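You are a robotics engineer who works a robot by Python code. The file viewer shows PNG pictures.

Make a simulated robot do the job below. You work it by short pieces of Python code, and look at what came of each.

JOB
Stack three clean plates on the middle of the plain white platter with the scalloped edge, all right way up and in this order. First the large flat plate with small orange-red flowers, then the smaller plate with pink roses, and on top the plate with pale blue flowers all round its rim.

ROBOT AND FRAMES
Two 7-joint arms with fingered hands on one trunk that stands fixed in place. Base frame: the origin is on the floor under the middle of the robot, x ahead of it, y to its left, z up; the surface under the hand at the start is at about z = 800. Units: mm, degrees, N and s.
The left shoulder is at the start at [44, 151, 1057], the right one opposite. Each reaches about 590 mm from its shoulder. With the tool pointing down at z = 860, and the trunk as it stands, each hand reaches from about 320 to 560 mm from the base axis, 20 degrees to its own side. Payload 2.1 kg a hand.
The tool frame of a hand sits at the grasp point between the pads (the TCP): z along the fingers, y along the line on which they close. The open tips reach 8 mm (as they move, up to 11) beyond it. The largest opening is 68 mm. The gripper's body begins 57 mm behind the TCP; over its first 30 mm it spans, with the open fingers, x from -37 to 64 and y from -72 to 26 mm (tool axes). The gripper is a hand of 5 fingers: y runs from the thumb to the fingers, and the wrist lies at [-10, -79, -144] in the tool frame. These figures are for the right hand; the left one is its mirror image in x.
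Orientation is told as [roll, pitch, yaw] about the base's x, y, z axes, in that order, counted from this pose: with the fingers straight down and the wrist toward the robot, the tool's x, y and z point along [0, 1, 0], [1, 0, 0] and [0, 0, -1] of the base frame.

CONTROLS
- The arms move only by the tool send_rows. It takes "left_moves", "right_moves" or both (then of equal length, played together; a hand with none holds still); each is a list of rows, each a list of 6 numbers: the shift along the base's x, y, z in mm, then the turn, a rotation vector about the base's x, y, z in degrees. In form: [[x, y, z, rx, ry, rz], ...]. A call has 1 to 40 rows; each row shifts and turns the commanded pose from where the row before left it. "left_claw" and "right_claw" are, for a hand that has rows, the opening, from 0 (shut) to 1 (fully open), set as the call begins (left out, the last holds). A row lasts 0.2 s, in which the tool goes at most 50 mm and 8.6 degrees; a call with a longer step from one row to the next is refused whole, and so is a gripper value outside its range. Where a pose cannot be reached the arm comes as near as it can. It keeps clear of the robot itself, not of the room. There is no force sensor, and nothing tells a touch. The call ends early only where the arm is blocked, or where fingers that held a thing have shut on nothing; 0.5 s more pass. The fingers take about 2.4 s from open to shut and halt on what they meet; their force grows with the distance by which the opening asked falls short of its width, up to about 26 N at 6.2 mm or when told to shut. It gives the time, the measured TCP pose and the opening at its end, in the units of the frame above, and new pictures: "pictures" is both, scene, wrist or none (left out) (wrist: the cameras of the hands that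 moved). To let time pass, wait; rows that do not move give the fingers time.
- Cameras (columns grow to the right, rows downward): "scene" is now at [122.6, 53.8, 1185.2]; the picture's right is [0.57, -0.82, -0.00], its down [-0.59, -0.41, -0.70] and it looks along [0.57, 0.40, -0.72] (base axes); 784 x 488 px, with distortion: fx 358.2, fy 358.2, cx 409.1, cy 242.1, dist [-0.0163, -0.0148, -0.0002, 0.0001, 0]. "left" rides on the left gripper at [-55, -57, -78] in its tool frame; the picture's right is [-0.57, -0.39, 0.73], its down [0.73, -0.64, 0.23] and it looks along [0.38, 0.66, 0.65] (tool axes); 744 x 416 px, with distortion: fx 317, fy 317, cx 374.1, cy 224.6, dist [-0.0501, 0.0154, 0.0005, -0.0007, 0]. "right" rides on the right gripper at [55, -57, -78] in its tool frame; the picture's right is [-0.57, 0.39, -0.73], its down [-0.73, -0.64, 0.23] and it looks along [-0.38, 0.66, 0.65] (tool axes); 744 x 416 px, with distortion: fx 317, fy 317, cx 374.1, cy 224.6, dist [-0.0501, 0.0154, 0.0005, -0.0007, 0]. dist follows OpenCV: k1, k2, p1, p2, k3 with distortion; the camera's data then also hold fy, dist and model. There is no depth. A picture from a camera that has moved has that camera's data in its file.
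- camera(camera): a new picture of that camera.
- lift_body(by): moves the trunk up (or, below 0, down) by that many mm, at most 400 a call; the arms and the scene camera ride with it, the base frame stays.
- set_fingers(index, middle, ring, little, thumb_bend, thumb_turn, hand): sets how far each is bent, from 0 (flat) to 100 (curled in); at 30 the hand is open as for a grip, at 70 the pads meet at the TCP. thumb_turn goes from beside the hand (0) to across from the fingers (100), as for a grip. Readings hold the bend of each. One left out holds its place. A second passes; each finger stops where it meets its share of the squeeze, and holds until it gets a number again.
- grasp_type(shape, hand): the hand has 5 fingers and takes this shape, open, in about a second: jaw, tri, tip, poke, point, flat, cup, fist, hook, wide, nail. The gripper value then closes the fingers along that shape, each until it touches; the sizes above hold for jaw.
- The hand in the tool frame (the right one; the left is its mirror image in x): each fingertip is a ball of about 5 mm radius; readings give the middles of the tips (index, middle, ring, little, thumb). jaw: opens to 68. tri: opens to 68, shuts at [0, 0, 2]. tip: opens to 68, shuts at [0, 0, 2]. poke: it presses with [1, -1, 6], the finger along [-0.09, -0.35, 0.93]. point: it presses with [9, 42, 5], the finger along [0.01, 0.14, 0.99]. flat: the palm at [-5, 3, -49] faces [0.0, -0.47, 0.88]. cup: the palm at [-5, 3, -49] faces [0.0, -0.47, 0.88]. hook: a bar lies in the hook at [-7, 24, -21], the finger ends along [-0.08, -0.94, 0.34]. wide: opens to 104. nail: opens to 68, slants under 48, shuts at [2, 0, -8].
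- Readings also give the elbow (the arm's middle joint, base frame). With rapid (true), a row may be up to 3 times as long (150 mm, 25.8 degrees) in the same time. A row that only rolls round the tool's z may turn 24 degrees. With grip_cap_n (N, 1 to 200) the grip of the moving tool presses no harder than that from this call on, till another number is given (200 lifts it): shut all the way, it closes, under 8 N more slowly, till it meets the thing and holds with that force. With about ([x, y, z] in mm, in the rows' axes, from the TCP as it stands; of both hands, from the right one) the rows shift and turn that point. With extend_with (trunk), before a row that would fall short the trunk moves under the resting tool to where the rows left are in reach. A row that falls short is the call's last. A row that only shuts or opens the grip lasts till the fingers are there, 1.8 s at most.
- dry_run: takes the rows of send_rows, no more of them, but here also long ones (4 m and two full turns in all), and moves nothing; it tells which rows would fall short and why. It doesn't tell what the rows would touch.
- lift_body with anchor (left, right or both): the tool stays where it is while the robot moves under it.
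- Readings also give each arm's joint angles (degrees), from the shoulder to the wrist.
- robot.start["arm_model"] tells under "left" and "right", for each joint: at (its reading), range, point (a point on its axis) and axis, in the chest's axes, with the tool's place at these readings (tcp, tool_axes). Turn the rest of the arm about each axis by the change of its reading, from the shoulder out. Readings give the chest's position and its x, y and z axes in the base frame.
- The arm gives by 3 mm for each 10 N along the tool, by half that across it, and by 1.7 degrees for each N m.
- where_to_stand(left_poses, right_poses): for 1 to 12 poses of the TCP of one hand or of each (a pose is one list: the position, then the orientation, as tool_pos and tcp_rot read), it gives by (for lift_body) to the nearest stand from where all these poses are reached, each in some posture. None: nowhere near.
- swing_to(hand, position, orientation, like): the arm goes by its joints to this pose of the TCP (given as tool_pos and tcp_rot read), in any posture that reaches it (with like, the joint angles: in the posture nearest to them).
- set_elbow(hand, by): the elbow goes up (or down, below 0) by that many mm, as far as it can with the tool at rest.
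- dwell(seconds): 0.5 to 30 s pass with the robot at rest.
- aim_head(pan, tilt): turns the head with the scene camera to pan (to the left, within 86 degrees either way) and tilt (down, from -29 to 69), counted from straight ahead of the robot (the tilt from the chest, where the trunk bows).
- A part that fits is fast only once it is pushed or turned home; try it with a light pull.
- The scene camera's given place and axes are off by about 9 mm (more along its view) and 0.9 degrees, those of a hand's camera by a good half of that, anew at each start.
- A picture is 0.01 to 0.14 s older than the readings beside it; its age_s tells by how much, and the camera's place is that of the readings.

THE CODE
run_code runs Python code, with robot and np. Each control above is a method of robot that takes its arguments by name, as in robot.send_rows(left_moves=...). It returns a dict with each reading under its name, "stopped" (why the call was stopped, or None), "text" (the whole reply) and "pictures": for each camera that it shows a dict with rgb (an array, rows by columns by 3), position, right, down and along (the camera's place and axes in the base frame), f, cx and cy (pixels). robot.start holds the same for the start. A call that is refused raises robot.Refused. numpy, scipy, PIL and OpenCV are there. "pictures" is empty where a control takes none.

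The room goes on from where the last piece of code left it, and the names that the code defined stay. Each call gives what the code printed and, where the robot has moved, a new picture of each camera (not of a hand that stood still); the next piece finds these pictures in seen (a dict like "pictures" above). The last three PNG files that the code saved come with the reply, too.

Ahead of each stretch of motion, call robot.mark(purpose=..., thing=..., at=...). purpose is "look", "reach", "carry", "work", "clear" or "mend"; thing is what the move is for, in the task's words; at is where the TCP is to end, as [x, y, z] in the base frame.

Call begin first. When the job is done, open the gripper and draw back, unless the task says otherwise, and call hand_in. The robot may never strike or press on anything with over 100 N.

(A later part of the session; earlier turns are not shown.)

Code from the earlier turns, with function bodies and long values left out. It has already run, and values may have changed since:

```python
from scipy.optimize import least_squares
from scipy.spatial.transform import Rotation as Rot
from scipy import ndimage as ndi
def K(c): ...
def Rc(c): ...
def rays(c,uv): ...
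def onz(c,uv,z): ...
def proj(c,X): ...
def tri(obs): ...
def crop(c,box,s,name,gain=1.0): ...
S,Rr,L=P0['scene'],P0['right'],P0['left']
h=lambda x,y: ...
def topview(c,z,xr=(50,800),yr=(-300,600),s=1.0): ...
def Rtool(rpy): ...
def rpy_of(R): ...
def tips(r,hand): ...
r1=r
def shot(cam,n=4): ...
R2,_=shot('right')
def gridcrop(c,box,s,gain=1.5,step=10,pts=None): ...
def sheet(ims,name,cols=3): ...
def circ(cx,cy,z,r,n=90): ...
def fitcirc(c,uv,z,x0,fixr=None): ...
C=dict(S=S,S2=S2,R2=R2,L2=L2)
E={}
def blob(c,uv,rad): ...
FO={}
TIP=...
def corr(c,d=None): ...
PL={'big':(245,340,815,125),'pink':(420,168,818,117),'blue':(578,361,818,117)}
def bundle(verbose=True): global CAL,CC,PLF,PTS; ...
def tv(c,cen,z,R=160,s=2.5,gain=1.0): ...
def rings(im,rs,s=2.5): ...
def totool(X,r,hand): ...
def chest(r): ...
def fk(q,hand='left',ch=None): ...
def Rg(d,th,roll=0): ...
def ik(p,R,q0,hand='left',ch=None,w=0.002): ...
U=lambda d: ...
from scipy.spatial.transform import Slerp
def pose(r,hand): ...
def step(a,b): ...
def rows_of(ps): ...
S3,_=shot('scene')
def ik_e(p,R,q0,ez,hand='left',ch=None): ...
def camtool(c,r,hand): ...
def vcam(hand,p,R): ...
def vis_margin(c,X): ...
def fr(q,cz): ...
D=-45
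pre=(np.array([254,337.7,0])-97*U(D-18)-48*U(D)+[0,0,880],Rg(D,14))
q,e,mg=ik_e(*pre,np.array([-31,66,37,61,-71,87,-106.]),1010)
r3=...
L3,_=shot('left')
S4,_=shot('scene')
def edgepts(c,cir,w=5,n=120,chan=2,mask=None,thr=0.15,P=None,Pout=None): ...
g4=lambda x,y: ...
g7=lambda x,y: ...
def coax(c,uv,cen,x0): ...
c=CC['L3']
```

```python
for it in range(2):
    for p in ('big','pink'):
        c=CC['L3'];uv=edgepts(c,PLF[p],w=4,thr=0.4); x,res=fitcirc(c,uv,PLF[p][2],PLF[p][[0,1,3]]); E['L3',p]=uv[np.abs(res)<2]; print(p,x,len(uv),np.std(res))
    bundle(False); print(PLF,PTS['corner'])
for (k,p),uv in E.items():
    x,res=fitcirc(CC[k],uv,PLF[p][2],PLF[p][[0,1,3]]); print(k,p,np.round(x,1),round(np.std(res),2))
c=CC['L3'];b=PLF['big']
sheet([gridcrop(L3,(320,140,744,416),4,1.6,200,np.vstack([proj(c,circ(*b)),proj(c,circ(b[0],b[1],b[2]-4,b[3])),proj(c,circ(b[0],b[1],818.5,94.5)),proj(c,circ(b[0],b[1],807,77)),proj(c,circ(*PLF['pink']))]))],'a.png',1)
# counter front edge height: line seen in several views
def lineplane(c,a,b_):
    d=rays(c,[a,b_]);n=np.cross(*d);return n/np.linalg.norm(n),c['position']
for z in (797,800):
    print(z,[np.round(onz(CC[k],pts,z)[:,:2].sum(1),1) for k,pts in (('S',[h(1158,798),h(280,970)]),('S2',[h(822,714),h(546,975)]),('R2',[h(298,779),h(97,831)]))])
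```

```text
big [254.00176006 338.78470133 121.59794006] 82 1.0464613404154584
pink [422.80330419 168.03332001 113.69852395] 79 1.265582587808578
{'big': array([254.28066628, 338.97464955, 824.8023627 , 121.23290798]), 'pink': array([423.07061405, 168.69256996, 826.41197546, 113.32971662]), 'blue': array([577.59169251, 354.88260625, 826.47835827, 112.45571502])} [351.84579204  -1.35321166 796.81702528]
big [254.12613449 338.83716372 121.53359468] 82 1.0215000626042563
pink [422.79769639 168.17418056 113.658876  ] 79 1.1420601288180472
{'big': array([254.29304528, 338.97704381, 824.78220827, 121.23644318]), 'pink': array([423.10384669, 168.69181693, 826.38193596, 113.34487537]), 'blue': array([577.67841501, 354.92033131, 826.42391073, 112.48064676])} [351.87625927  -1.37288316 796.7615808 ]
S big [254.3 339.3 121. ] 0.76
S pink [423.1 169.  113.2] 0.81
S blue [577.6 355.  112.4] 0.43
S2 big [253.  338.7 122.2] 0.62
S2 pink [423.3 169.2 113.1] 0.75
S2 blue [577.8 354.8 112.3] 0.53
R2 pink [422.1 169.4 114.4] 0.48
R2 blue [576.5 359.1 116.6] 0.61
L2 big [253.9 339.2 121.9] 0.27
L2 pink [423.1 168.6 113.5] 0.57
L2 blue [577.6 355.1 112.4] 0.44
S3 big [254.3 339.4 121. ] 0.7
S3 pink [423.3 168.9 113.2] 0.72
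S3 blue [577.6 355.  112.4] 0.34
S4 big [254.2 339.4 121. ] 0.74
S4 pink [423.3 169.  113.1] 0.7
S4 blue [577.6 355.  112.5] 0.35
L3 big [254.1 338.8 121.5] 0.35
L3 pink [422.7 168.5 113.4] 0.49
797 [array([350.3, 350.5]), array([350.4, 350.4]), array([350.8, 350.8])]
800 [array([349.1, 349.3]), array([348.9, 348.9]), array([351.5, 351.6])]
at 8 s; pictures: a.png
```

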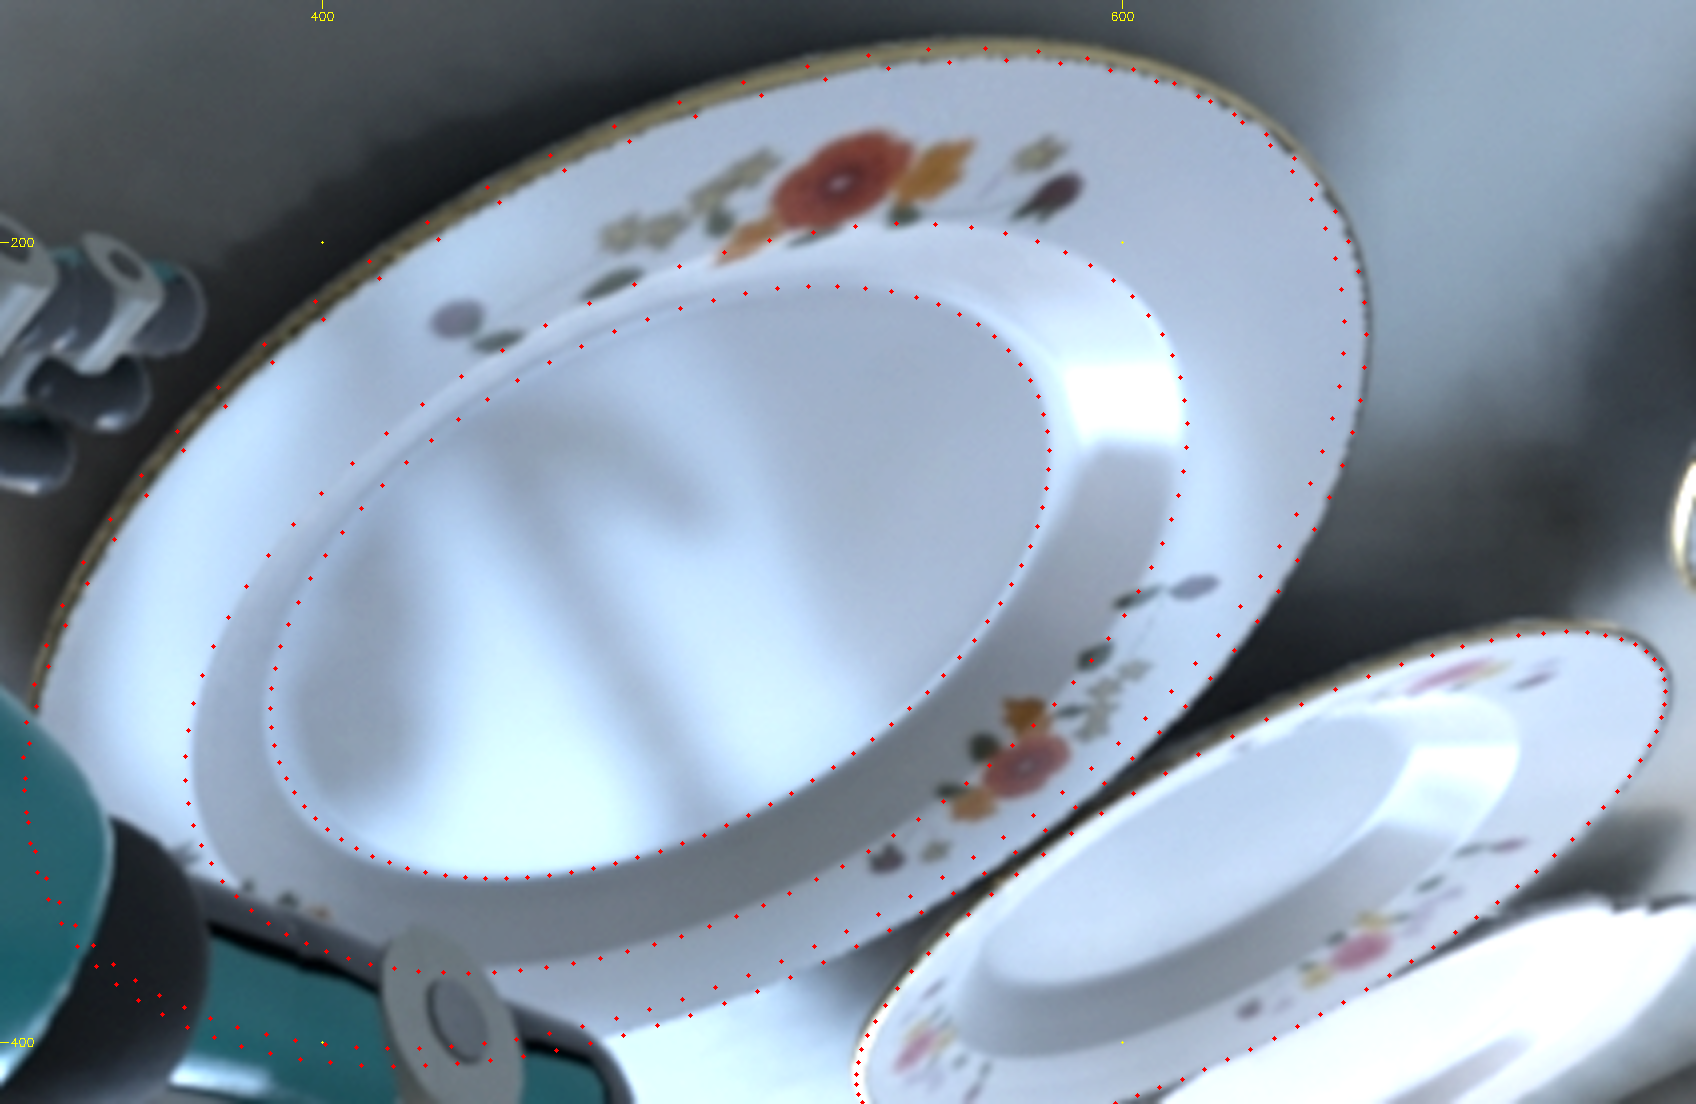

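```python
BIG=np.array([254.2,339,0]); PLAT=np.array([553,-62,0.])
g=(BIG-99*U(D-18)+[0,0,823],Rg(D,12))
for DP in (-15,-25,-35):
    ps=[pose(r3,'left'),(g[0]-40*U(D)+[0,0,4],g[1]),g,(g[0]+[-8,8,70],Rg(D,0)),(np.array([350,280,895.]),Rg(-45,0)),(np.array([440,130,895.]),Rg((DP-45)/2,0)),(PLAT-99*U(DP-18)+[0,0,880],Rg(DP,0)),(PLAT-99*U(DP-18)+[0,0,845],Rg(DP,10)),(PLAT-99*U(DP-18)+[0,0,830],Rg(DP,45)),(PLAT-140*U(DP-18)+[0,0,838],Rg(DP,45))]
    print(DP,robot.dry_run(left_moves=rows_of(ps))['text'])
```

```text
-15 every row is in reach
left fingertips at the last pose, as now bent (base frame): [[413.0, 25.0, 810.0], [410.0, 14.0, 808.0], [405.0, 4.0, 811.0], [395.0, -3.0, 821.0], [464.0, 7.0, 865.0]]
-25 every row is in reach
left fingertips at the last pose, as now bent (base frame): [[430.0, 48.0, 810.0], [425.0, 38.0, 808.0], [419.0, 29.0, 811.0], [407.0, 23.0, 821.0], [477.0, 22.0, 865.0]]
-35 every row is in reach
left fingertips at the last pose, as now bent (base frame): [[451.0, 68.0, 810.0], [445.0, 59.0, 808.0], [437.0, 51.0, 811.0], [424.0, 48.0, 821.0], [493.0, 34.0, 865.0]]
at 8 s; pictures: scene
```

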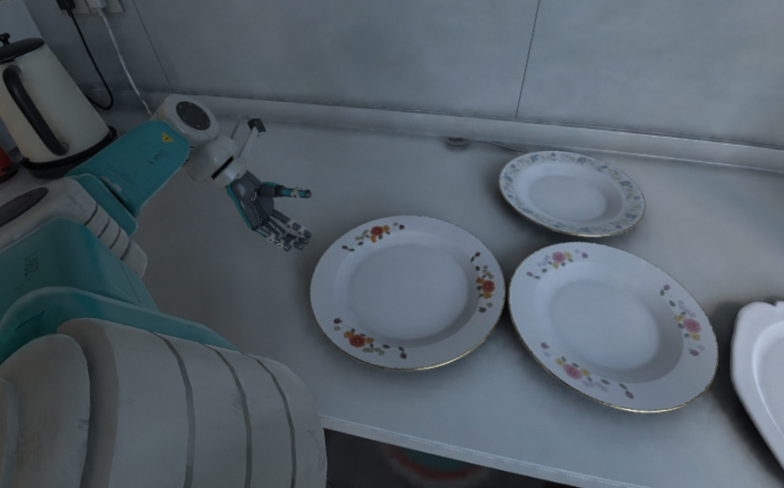

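```python
from scipy.interpolate import PchipInterpolator
def path(ps,n,ease=True,ts=None):
    P=np.array([p[0] for p in ps],float); Rs=Rot.from_matrix([p[1] for p in ps])
    if ts is None:
        d=[max(np.linalg.norm(s[:3]),4*np.linalg.norm(s[3:]),1e-3) for s in (step(a,b) for a,b in zip(ps[:-1],ps[1:]))]
        ts=np.r_[0,np.cumsum(d)]
    ts=np.array(ts,float)/ts[-1]
    u=np.linspace(0,1,n+1)
    if ease: u=0.35*u+0.65*(3*u**2-2*u**3)
    u=np.clip(u,0,1)
    return list(zip(PchipInterpolator(ts,P)(u),Slerp(ts,Rs)(u).as_matrix()))
def dth(R):
    z=R[:,2]; d=np.degrees(np.arctan2(z[1],z[0])); th=np.degrees(np.arcsin(-z[2])); return np.round([d,th,np.degrees(np.arcsin(-R[2,0]))],1)
def rep(r,hand='left'):
    p,R=pose(r,hand); print('t',r['time'],'stopped',r['stopped'],p,dth(R),'w',r[hand+'_gripper_width'],r[hand+'_bend'],'\n q',r[hand+'_joint angles'],r[hand+'_elbow'],'\n tips',r[hand+'_fingertips'],'\n',np.round(tips(r,hand),1).tolist())
tgt=(g[0]-38*U(D)+[0,0,3],g[1])
r4=robot.send_rows(left_moves=rows_of(path([pose(r3,'left'),(pre[0]+[0,0,-32],Rg(D,13)),tgt],10)),left_claw=0.3)
rep(r4);print(tgt[0])
L4,_=shot('left');S5,_=shot('scene')
sheet([gridcrop(S5,(210,130,420,290),7,1.8,10,proj(corr(S5),tips(r4,'left')))],'b.png',1)
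sheet([gridcrop(L4,(0,0,744,416),2,1.6,200,np.vstack([proj(corr(L4),circ(*PLF['big'])),proj(corr(L4),tips(r4,'left'))]))],'a.png',1)
```

```text
t 10.2 stopped None [181.8 455.3 828.2] [-44.9  13.   -0.1] w 17.9 [58.0, 65.0, 58.0, 58.0, 59.0, 100.0] 
 q [-38.3, 64.3, 46.2, 49.6, -64.0, 88.1, -107.5] [2.2, 355.6, 991.1] 
 tips [[-3.2, 15.4, 2.7], [7.5, 10.3, 2.1], [18.6, 15.3, -0.2], [27.6, 16.3, -7.9], [0.1, -15.3, 1.9]] 
 [[183.5, 458.1, 812.6], [176.3, 450.2, 817.7], [166.1, 444.7, 813.4], [154.3, 443.8, 814.1], [185.5, 451.5, 842.7]]
[182.38488284 454.07970358 826.        ]
at 10 s; pictures: scene, left, b.png, a.png
```

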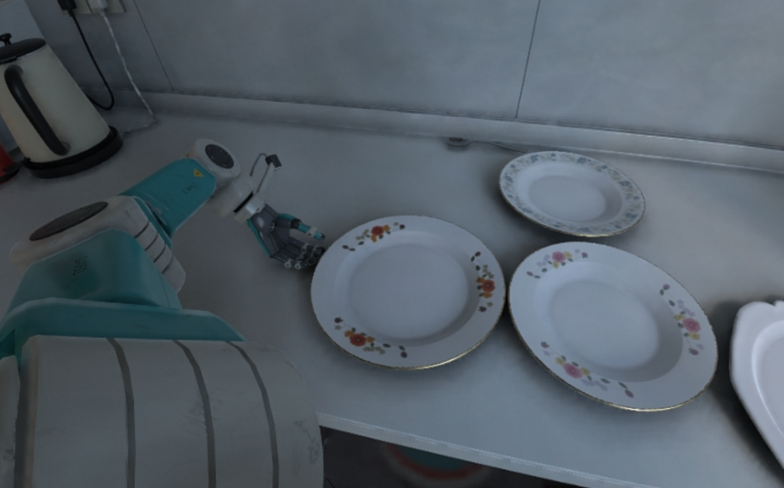

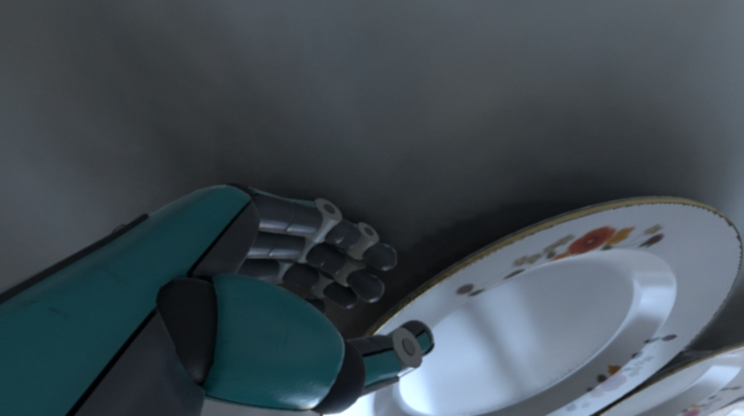

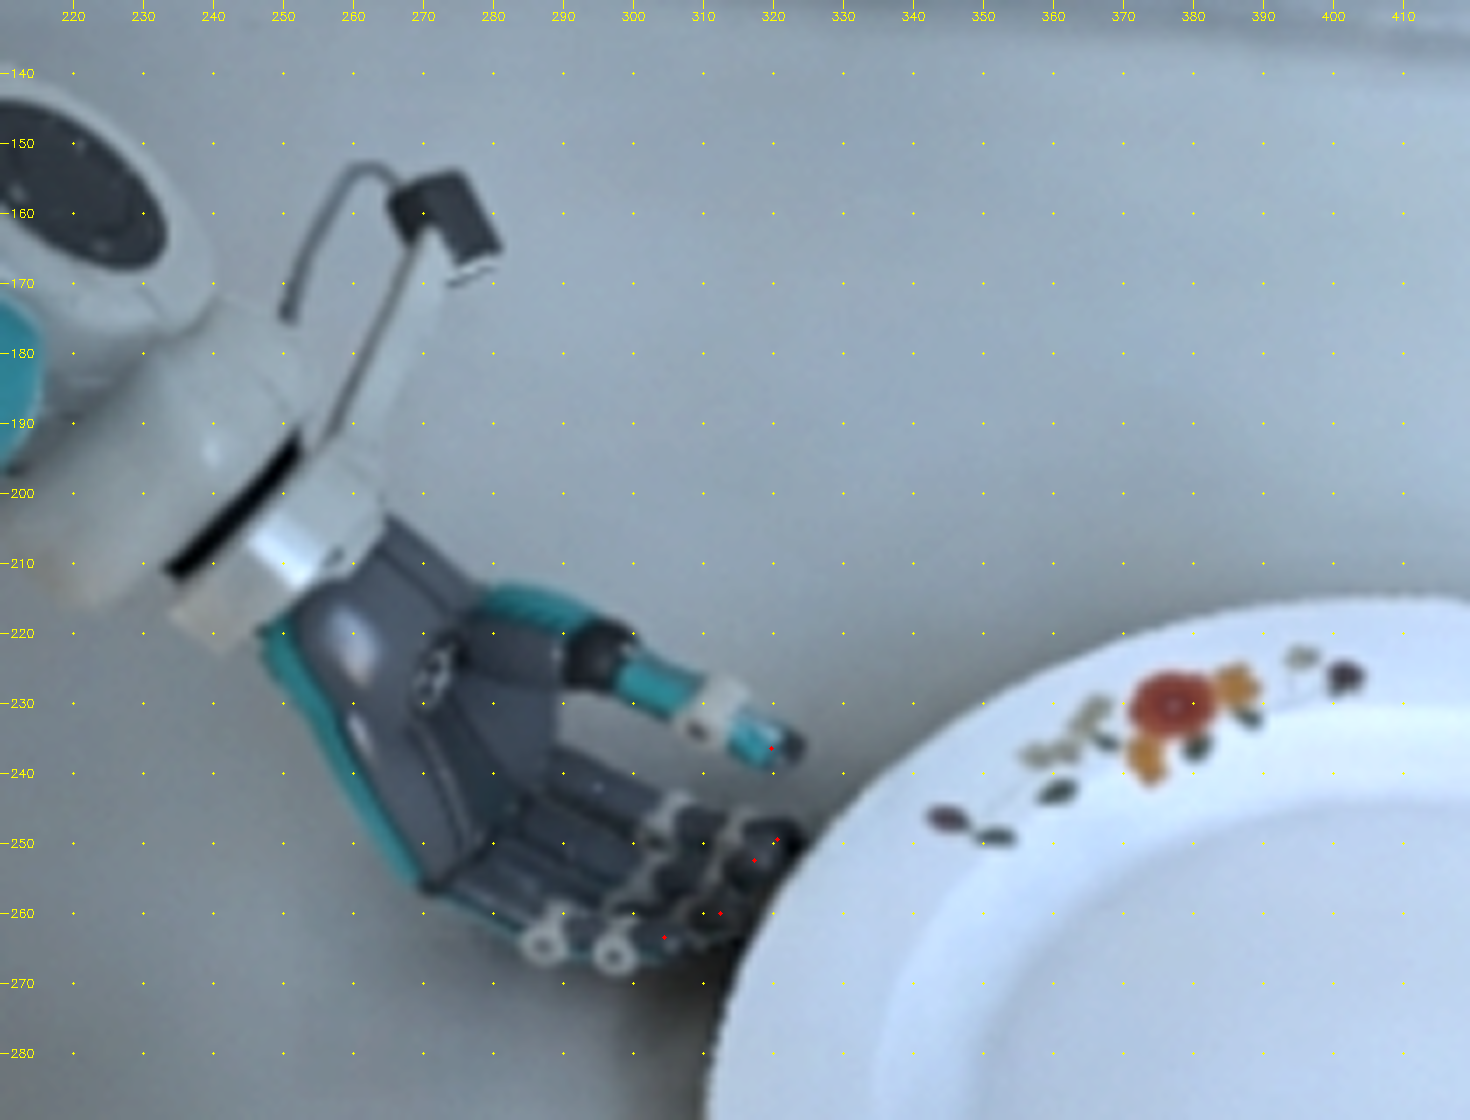

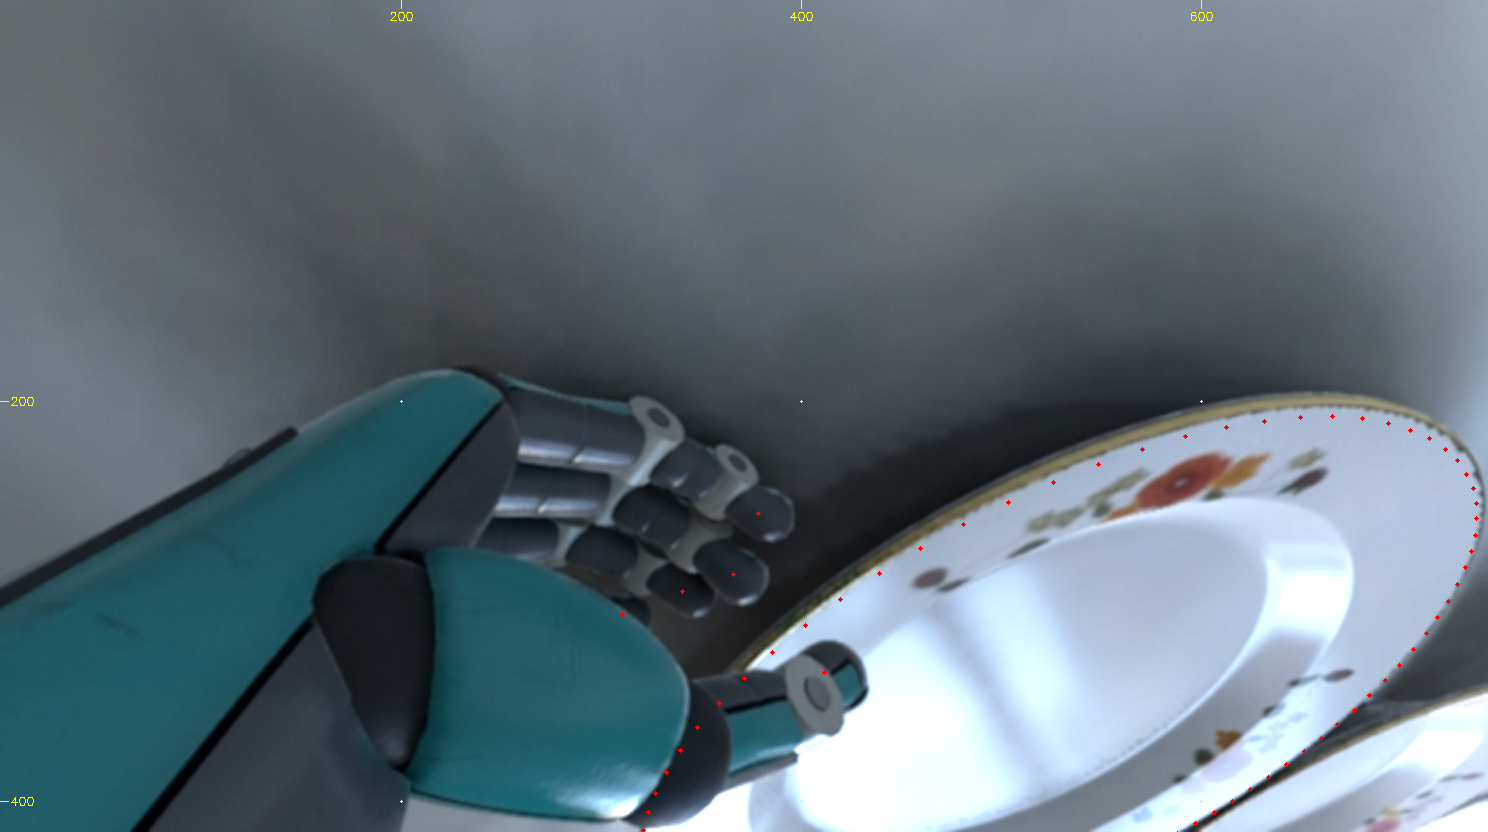

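```python
def onx(c,r,uv,x,hand='left'):
    p,R=pose(r,hand); o=R.T@(c['position']-p); d=rays(c,uv)[0]@R
    return o+d*(x-o[0])/d[0]
c=corr(L4); c0=corr(L3)
for n,u,u0,x in (('PIP',h(657,418),(321,200.5),-11),('DIP',h(737,463),(350,206),-9.5),('thIP',h(817,693),(434,395),-6.5)):
    print(n,np.round(onx(c,r4,u,x),1),np.round(onx(c0,r3,u0,x),1), 'dx+1',np.round(onx(c,r4,u,x+1),1))
g7b=lambda x,y:np.array([210+x/7-.5,130+y/7-.5])
for n,u,u0,x in (('lPIP',g7b(543,945),g7(562,909),33),('lDIP',g7b(614,957),g7(628,950),33),('ltip',g7b(668,937),g7(680,965),28),('thIP',g7b(698,731),g7(735,601),6.5),('thMCP',g7b(596,656),g7(627,568),0),('thtip',g7b(778,745),g7(823,589),0),('iPIP',g7b(652,843),g7(692,815),1)):
    print(n,np.round(onx(corr(S5),r4,u,x),1),np.round(onx(corr(S4),r3,u0,x),1))
C['L4']=L4
FO['roseO2']['L4']=h(1183,483);FO['oB1']['L4']=h(930,579);FO['oB2']['L4']=h(1311,479);FO['oA1']['L4']=h(1339,676)
for f in ('roseO2','oB1','oB2','oA1'):
    print(f,tri([(corr(L4),FO[f]['L4']),(corr(L3),FO[f]['L3'])]),tri([(corr(L4),FO[f]['L4']),(corr(S4),FO[f]['S4'])]),PTS[f])
print(camtool(L4,r4,'left')[0],camtool(L3,r3,'left')[0])
```

```text
PIP [-11.   23.3 -21.5] [-11.   25.7 -23.5] dx+1 [-10.   25.1 -20.3]
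DIP [-9.5 19.5 -5.2] [-9.5 31.7 -8.1] dx+1 [-8.5 21.2 -3.5]
thIP [ -6.5 -22.9 -11. ] [ -6.5 -35.2 -11.1] dx+1 [ -5.5 -22.2  -9.6]
lPIP [ 33.   23.4 -30.6] [ 33.   25.1 -31. ]
lDIP [ 33.   19.9 -16. ] [ 33.   30.6 -18.7]
ltip [28.  15.2 -7.1] [ 28.   36.8 -11.2]
thIP [  6.5 -21.4 -10.5] [  6.5 -37.   -9.9]
thMCP [  0.  -25.7 -33.7] [  0.  -29.9 -32.6]
thtip [  0.  -16.9   3. ] [  0.  -39.9   3. ]
iPIP [  1.   23.5 -22.2] [  1.   26.8 -21.3]
roseO2 (array([266.47287439, 442.06169312, 820.26755629]), [array([-1.7,  1.3]), array([ 1.2, -1.1])]) (array([267.17892708, 442.24419786, 819.93610572]), [array([-0.6,  0. ]), array([ 0.1, -0.1])]) [266.41729578 440.98163465 819.93715629]
oB1 (array([212.72814804, 435.45713536, 819.70768297]), [array([-1.6,  0.7]), array([ 1.2, -0.5])]) (array([212.78242618, 436.91193818, 820.68321523]), [array([-0.3,  0. ]), array([ 0.1, -0.1])]) [211.86821033 435.97985599 820.98918271]
oB2 (array([301.98668692, 430.71960513, 819.93314864]), [array([-1.2,  1. ]), array([ 0.8, -0.8])]) (array([302.43717134, 431.06433373, 819.85355978]), [array([-0.2,  0. ]), array([ 0., -0.])]) [301.68583707 430.07570879 820.07869959]
oA1 (array([357.64722328, 327.1011471 , 821.1624053 ]), [array([-1. ,  0.6]), array([ 0.8, -0.5])]) (array([360.06193233, 325.69905613, 820.69344298]), [array([0.6, 0.1]), array([-0.1,  0.2])]) [358.96765253 325.08953002 820.63799285]
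[-55.82468022 -57.92927252 -79.66821488] [-55.06599615 -57.69188912 -78.85766924]
at 10 s; pictures: none, as the robot has not moved
```

```python
def gam(c,g_=0.55):
    o=dict(c);o['rgb']=(255*(c['rgb']/255.)**g_).astype(np.uint8);return o
sheet([gridcrop(gam(S4),(245,200,320,260),11,1.5),gridcrop(gam(S5),(260,220,335,280),11,1.5),gridcrop(gam(L3),(230,180,400,315),5,1.5),gridcrop(gam(L4),(235,185,405,320),5,1.5),gridcrop(gam(S3),(500,0,575,60),11,1.5),gridcrop(gam(R2),(365,170,535,305),5,1.5)],'a.png',2)
```

```text
at 10 s; pictures: none, as the robot has not moved
```

View /workdir/runs/start0/a.png

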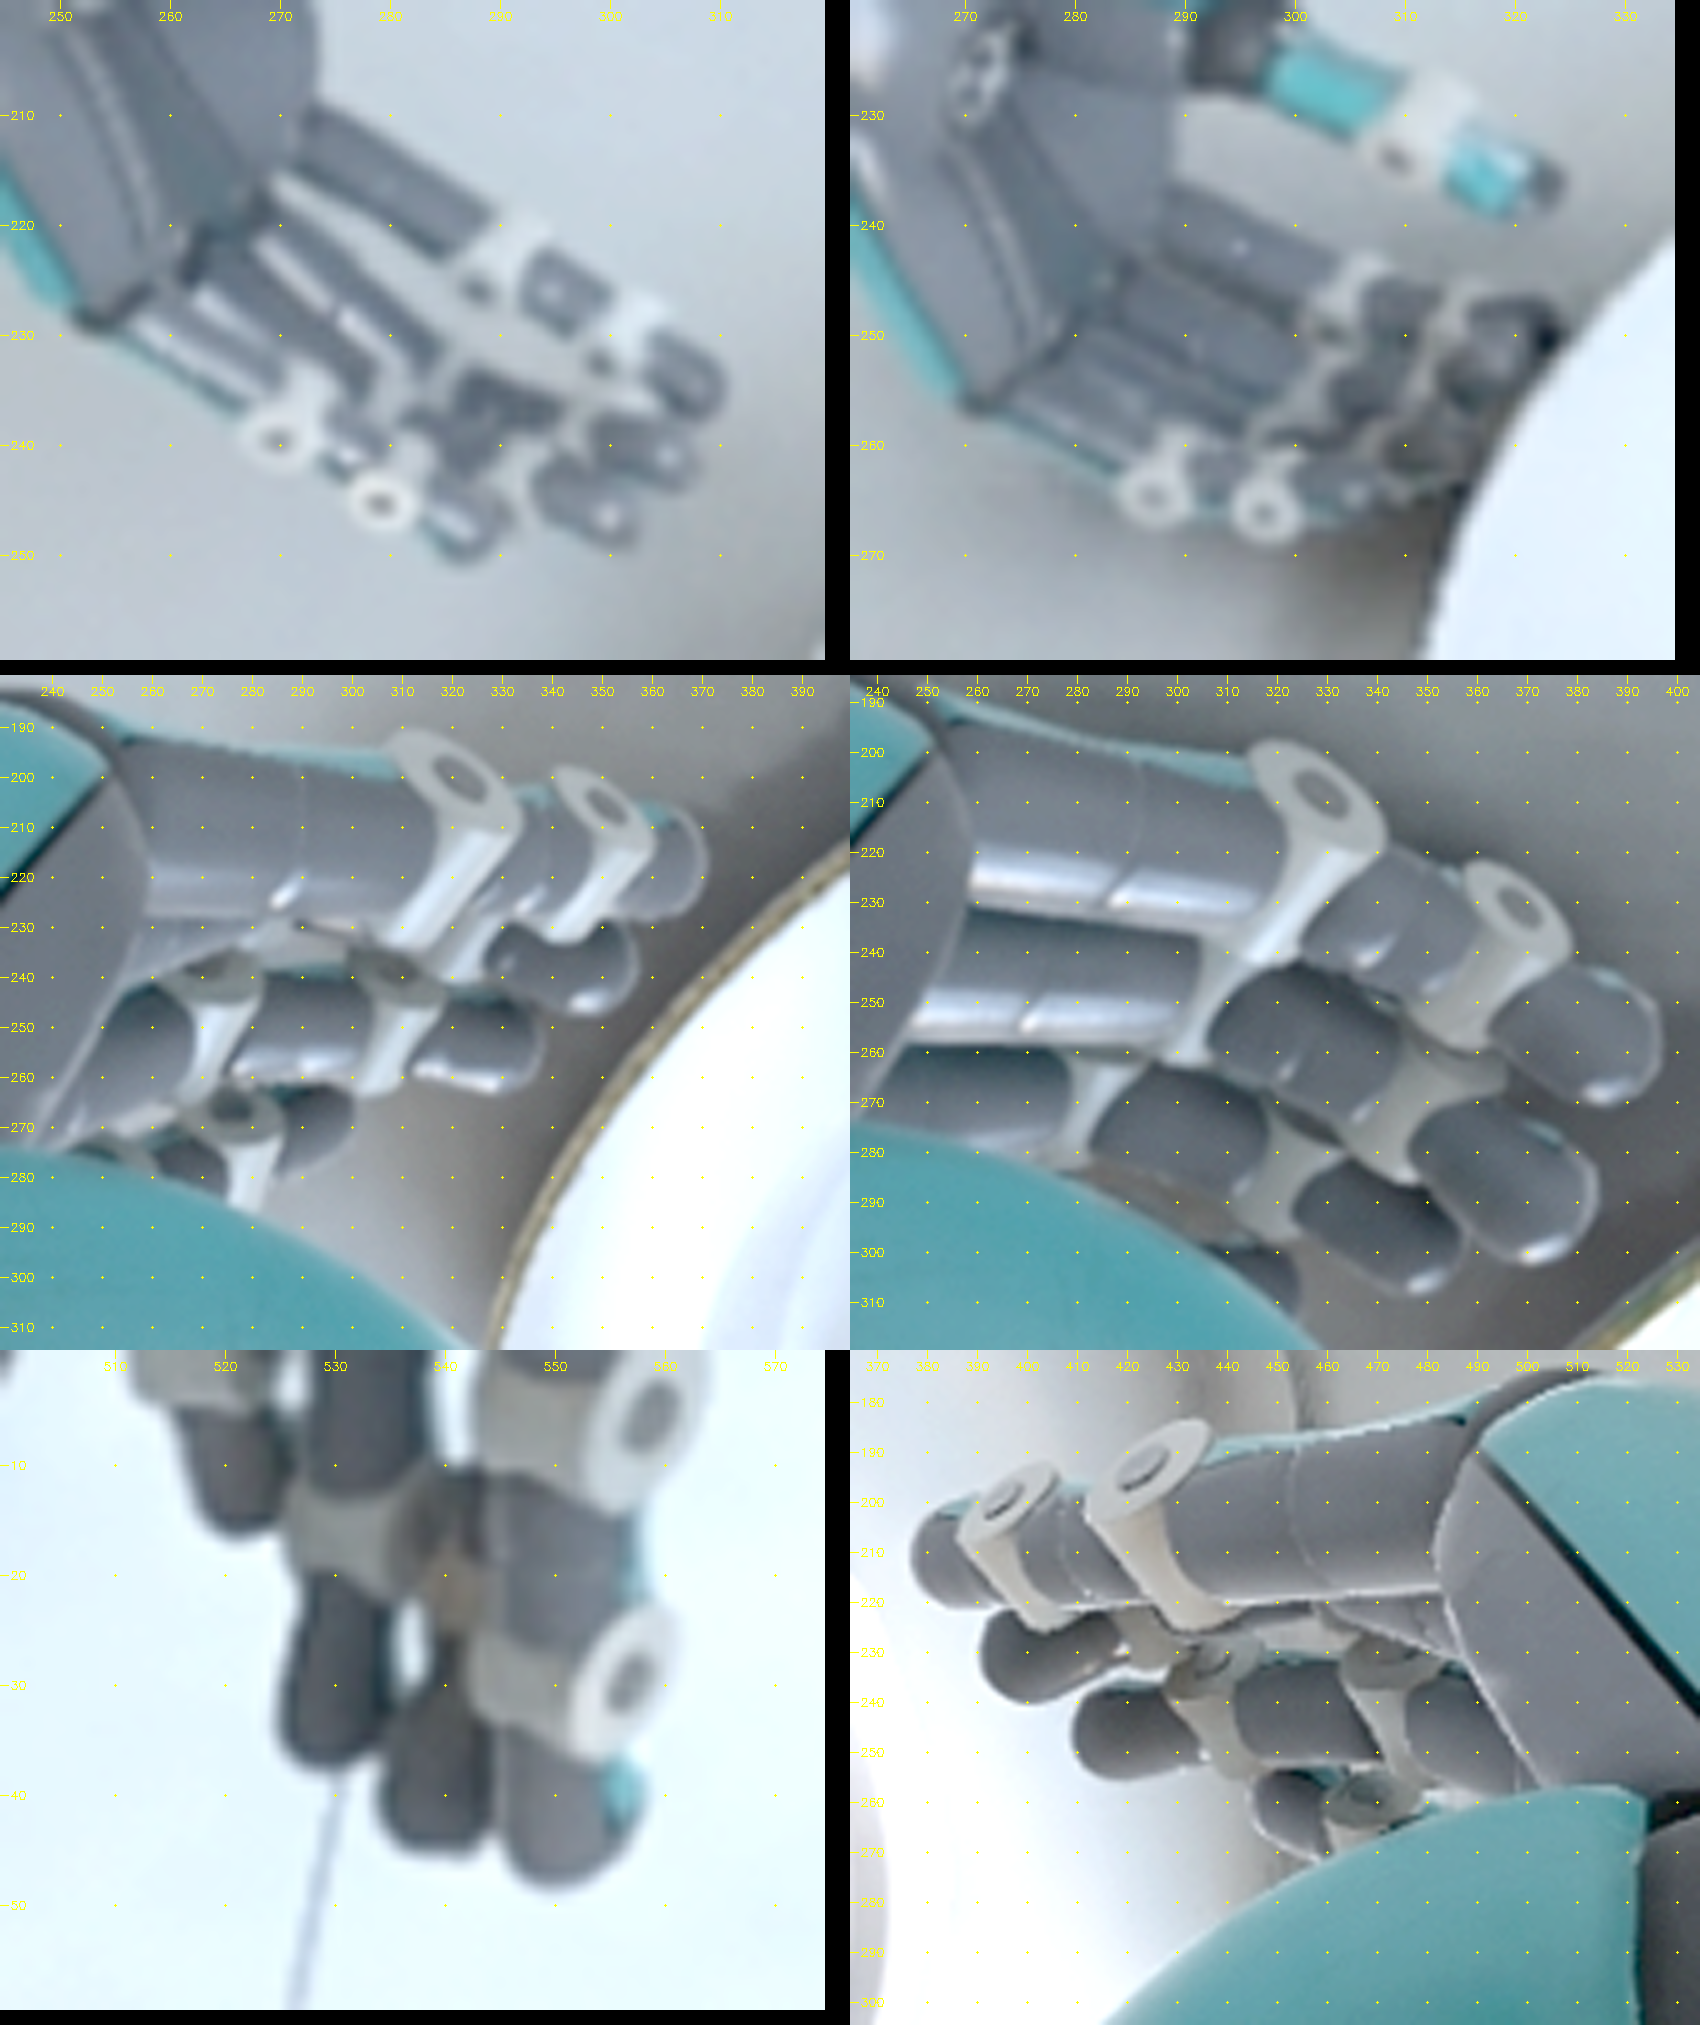

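```python
for n,u,x in (('iPIP',(290,223),-5),('iDIP',(301,229.5),-4.5),('itip',(307,234.5),-4.2),('mPIP',(284,234.5),7),('mDIP',(296,239.5),7.3),('mtip',(304.5,241),7.4),('rPIP',(278.5,237.5),18),('rDIP',(290.5,243),18.3),('rtip',(299,246),18.4),('mMCP',(264,220),7),('iMCP',(268,211),-6)):
    print('S4',n,np.round(onx(CC['S4'],r3,np.array(u)-[.8,.4],x),1))
for n,u,x in (('rPIP',(268,251),18),('rDIP',(305,250),18.3),('mDIP',(322,229),7.3),('iPIP',(313,217),-5),('iDIP',(343,218),-4.5)):
    print('L3',n,np.round(onx(CC['L3'],r3,u,x),1))
c=vcam('left',*pose(r4,'left'))
CT={'right':camtool(corr(R2),r1,'right'),'left':camtool(corr(L3),r3,'left')}
c=vcam('left',*pose(r4,'left'))
for n,u,x in (('mPIP',(305,246),7),('mDIP',(347,268),7.3),('mtip',(369,288),7.5),('rPIP',(282,268),18),('rDIP',(319,283),18.3),('iPIP',(320,225),-5),('iDIP',(361,245),-4),('itip',(383,257),-3.2)):
    print('L4',n,np.round(onx(c,r4,u,x),1))
```

```text
S4 iPIP [ -5.   27.8 -23.2]
S4 iDIP [-4.5 32.9 -7.4]
S4 itip [-4.2 38.7  1.4]
S4 mPIP [  7.   40.2 -26.3]
S4 mDIP [ 7.3 42.  -9.2]
S4 mtip [ 7.4 39.3  2.8]
S4 rPIP [ 18.   36.  -28.5]
S4 rDIP [ 18.3  38.8 -11.8]
S4 rtip [18.4 39.1  0. ]
S4 mMCP [  7.   24.3 -53.4]
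S4 iMCP [ -6.   19.6 -54.2]
L3 rPIP [ 18.   30.9 -26.6]
L3 rDIP [18.3 36.2 -9.7]
L3 mDIP [ 7.3 37.5 -7.8]
L3 iPIP [ -5.   24.3 -23.2]
L3 iDIP [-4.5 30.3 -8.2]
L4 mPIP [  7.   24.4 -19.6]
L4 mDIP [ 7.3 17.6 -3.9]
L4 mtip [7.5 9.3 2.8]
L4 rPIP [ 18.   23.7 -22.9]
L4 rDIP [18.3 19.3 -8.7]
L4 iPIP [ -5.   21.1 -21.7]
L4 iDIP [-4.  17.5 -5.5]
L4 itip [-3.2 14.8  4.2]
at 10 s; pictures: none, as the robot has not moved
```

```python
g=(BIG-93.5*U(D-18)+[0,0,846.8],Rg(D,10))
t2=(g[0]-24*U(D)+[0,0,2],g[1])
robot.mark(purpose="mend",thing="large flat plate with orange-red flowers",at=t2[0].round().tolist())
ps=path([tgt,(tgt[0]+3*U(D)+[0,0,17],Rg(D,11)),(tgt[0]+9*U(D)+[0,0,23],g[1]),t2],9,ease=False,ts=[0,4,7,9])
r5=robot.send_rows(left_moves=rows_of(ps),left_claw=1.0)
rep(r5);print(t2[0]);print(np.hypot(*(tips(r5,'left')-BIG)[:,:2].T))
```

```text
t 12.6 stopped None [196.2 440.6 850.5] [-44.9  10.4  -0.3] w 64.7 [30.0, 25.0, 30.0, 31.0, 35.0, 98.0] 
 q [-43.5, 61.5, 54.1, 61.4, -63.7, 87.7, -99.0] [-14.5, 352.9, 990.2] 
 tips [[-3.8, 39.0, 2.0], [5.8, 45.4, 0.9], [17.8, 39.7, 0.1], [27.8, 36.9, -12.2], [0.2, -39.3, 0.7]] 
 [[195.2, 446.7, 811.8], [186.8, 441.5, 805.7], [178.5, 432.8, 811.5], [163.2, 434.0, 816.5], [201.7, 435.1, 889.0]]
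[194.78132553 439.27967276 848.8       ]
[122.8575624  122.6820298  120.56559083 131.48245931 109.50293385]
at 13 s; pictures: scene, left
```

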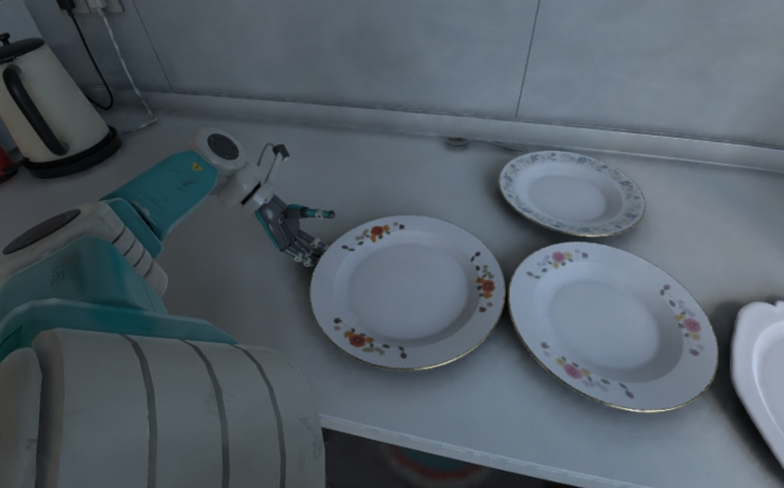

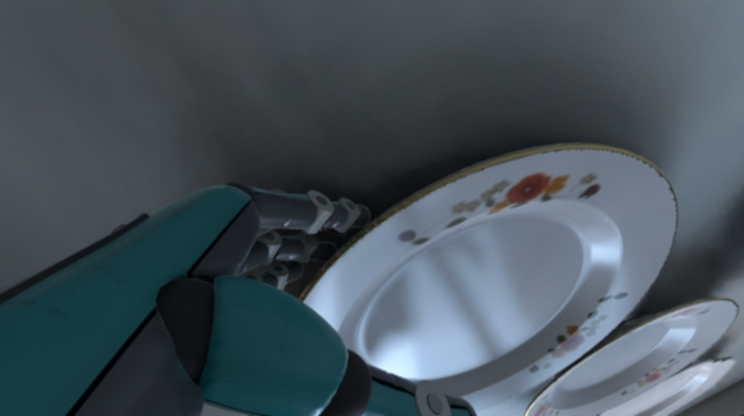

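```python
r5b=robot.dwell(seconds=0.5); rep(r5b)
L5,_=shot('left',3);S6,_=shot('scene',3)
def check(c,p,cir=None,w=3):
    cir=PLF[p] if cir is None else np.array(cir,float)
    uv=edgepts(c,cir,w=w); x,res=fitcirc(c,uv,cir[2],cir[[0,1,3]]); print(p,np.round(x,1),len(uv),round(np.median(np.abs(res)),2)); return x
check(corr(S6),'big');check(corr(S6),'pink')
sheet([gridcrop(gam(S6),(260,200,345,280),9,1.5,10,proj(corr(S6),tips(r5b,'left'))),gridcrop(gam(L5),(230,180,400,315),5,1.5,10,np.vstack([proj(corr(L5),tips(r5b,'left')),proj(corr(L5),circ(*PLF['big']))]))],'c1.png',2)
```

```text
t 13.1 stopped None [196.8 438.7 848.3] [-45.   10.1  -0.2] w 64.7 [30.0, 29.0, 30.0, 31.0, 34.0, 98.0] 
 q [-43.5, 61.2, 54.2, 61.6, -63.7, 87.7, -99.0] [-13.3, 352.5, 987.6] 
 tips [[-3.8, 39.0, 2.0], [7.2, 40.2, 2.9], [17.8, 39.7, 0.1], [27.8, 36.9, -12.2], [0.2, -39.3, 0.7]] 
 [[195.9, 444.7, 809.5], [188.6, 436.4, 808.2], [179.2, 430.8, 809.3], [164.0, 432.0, 814.2], [202.1, 433.3, 886.9]]
big [254.9 339.9 121.2] 120 0.44
pink [424.4 169.1 113.4] 120 0.39
at 13 s; pictures: scene, c1.png
```

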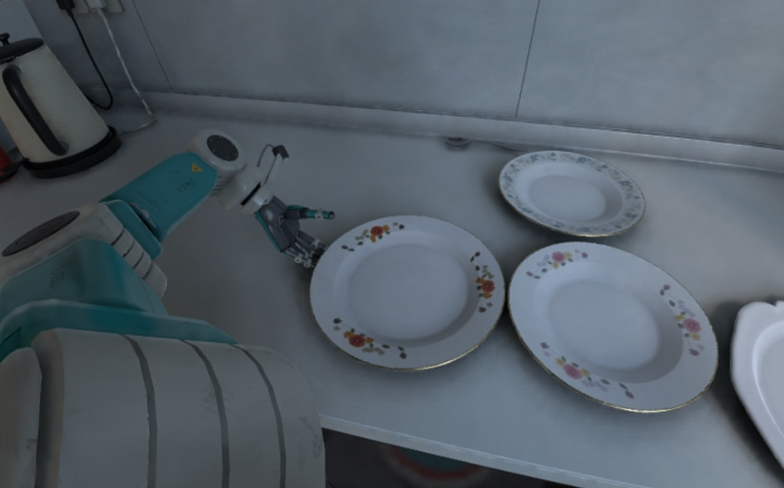

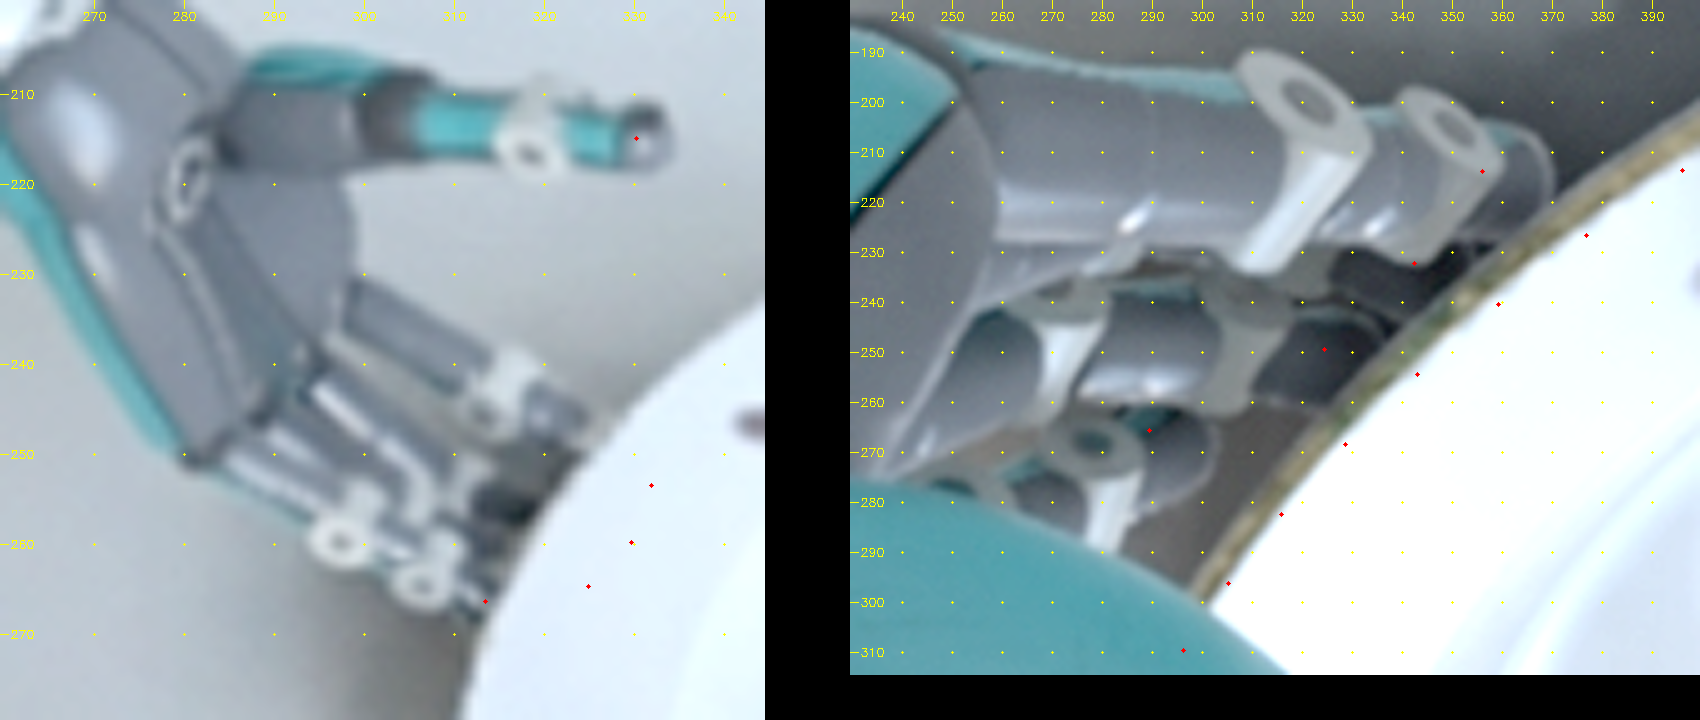

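```python
g=(BIG-94*U(D-18)+[0,0,847.8],Rg(D,10))
robot.mark(purpose="reach",thing="large flat plate with orange-red flowers",at=g[0].round().tolist())
r6=robot.send_rows(left_moves=rows_of(path([pose(r5b,'left'),g],5)))
rep(r6);print(g[0]);print(np.hypot(*(tips(r6,'left')-BIG)[:,:2].T))
S7,_=shot('scene',2);check(corr(S7),'big');check(corr(S7),'pink')
```

```text
t 14.5 stopped None [209.3 424.6 848.8] [-45.   10.3   0.2] w 64.2 [29.0, 30.0, 30.0, 30.0, 34.0, 98.0] 
 q [-44.2, 59.2, 54.2, 70.2, -64.8, 83.6, -93.7] [-19.1, 349.1, 988.3] 
 tips [[-3.8, 39.0, 2.0], [7.1, 38.2, 1.4], [17.8, 39.7, 0.1], [27.6, 38.1, -12.0], [0.2, -39.3, 0.7]] 
 [[208.5, 430.9, 810.1], [200.5, 423.5, 810.9], [191.8, 417.0, 809.7], [176.7, 418.3, 813.4], [214.5, 418.9, 887.3]]
[211.52489302 422.75461327 847.8       ]
[102.6265309  100.13019     99.89868952 110.91003722  89.22632767]
big [260.9 333.4 120.6] 36 0.28
pink [429.3 164.2 113. ] 28 0.29
at 15 s; pictures: scene, left
```

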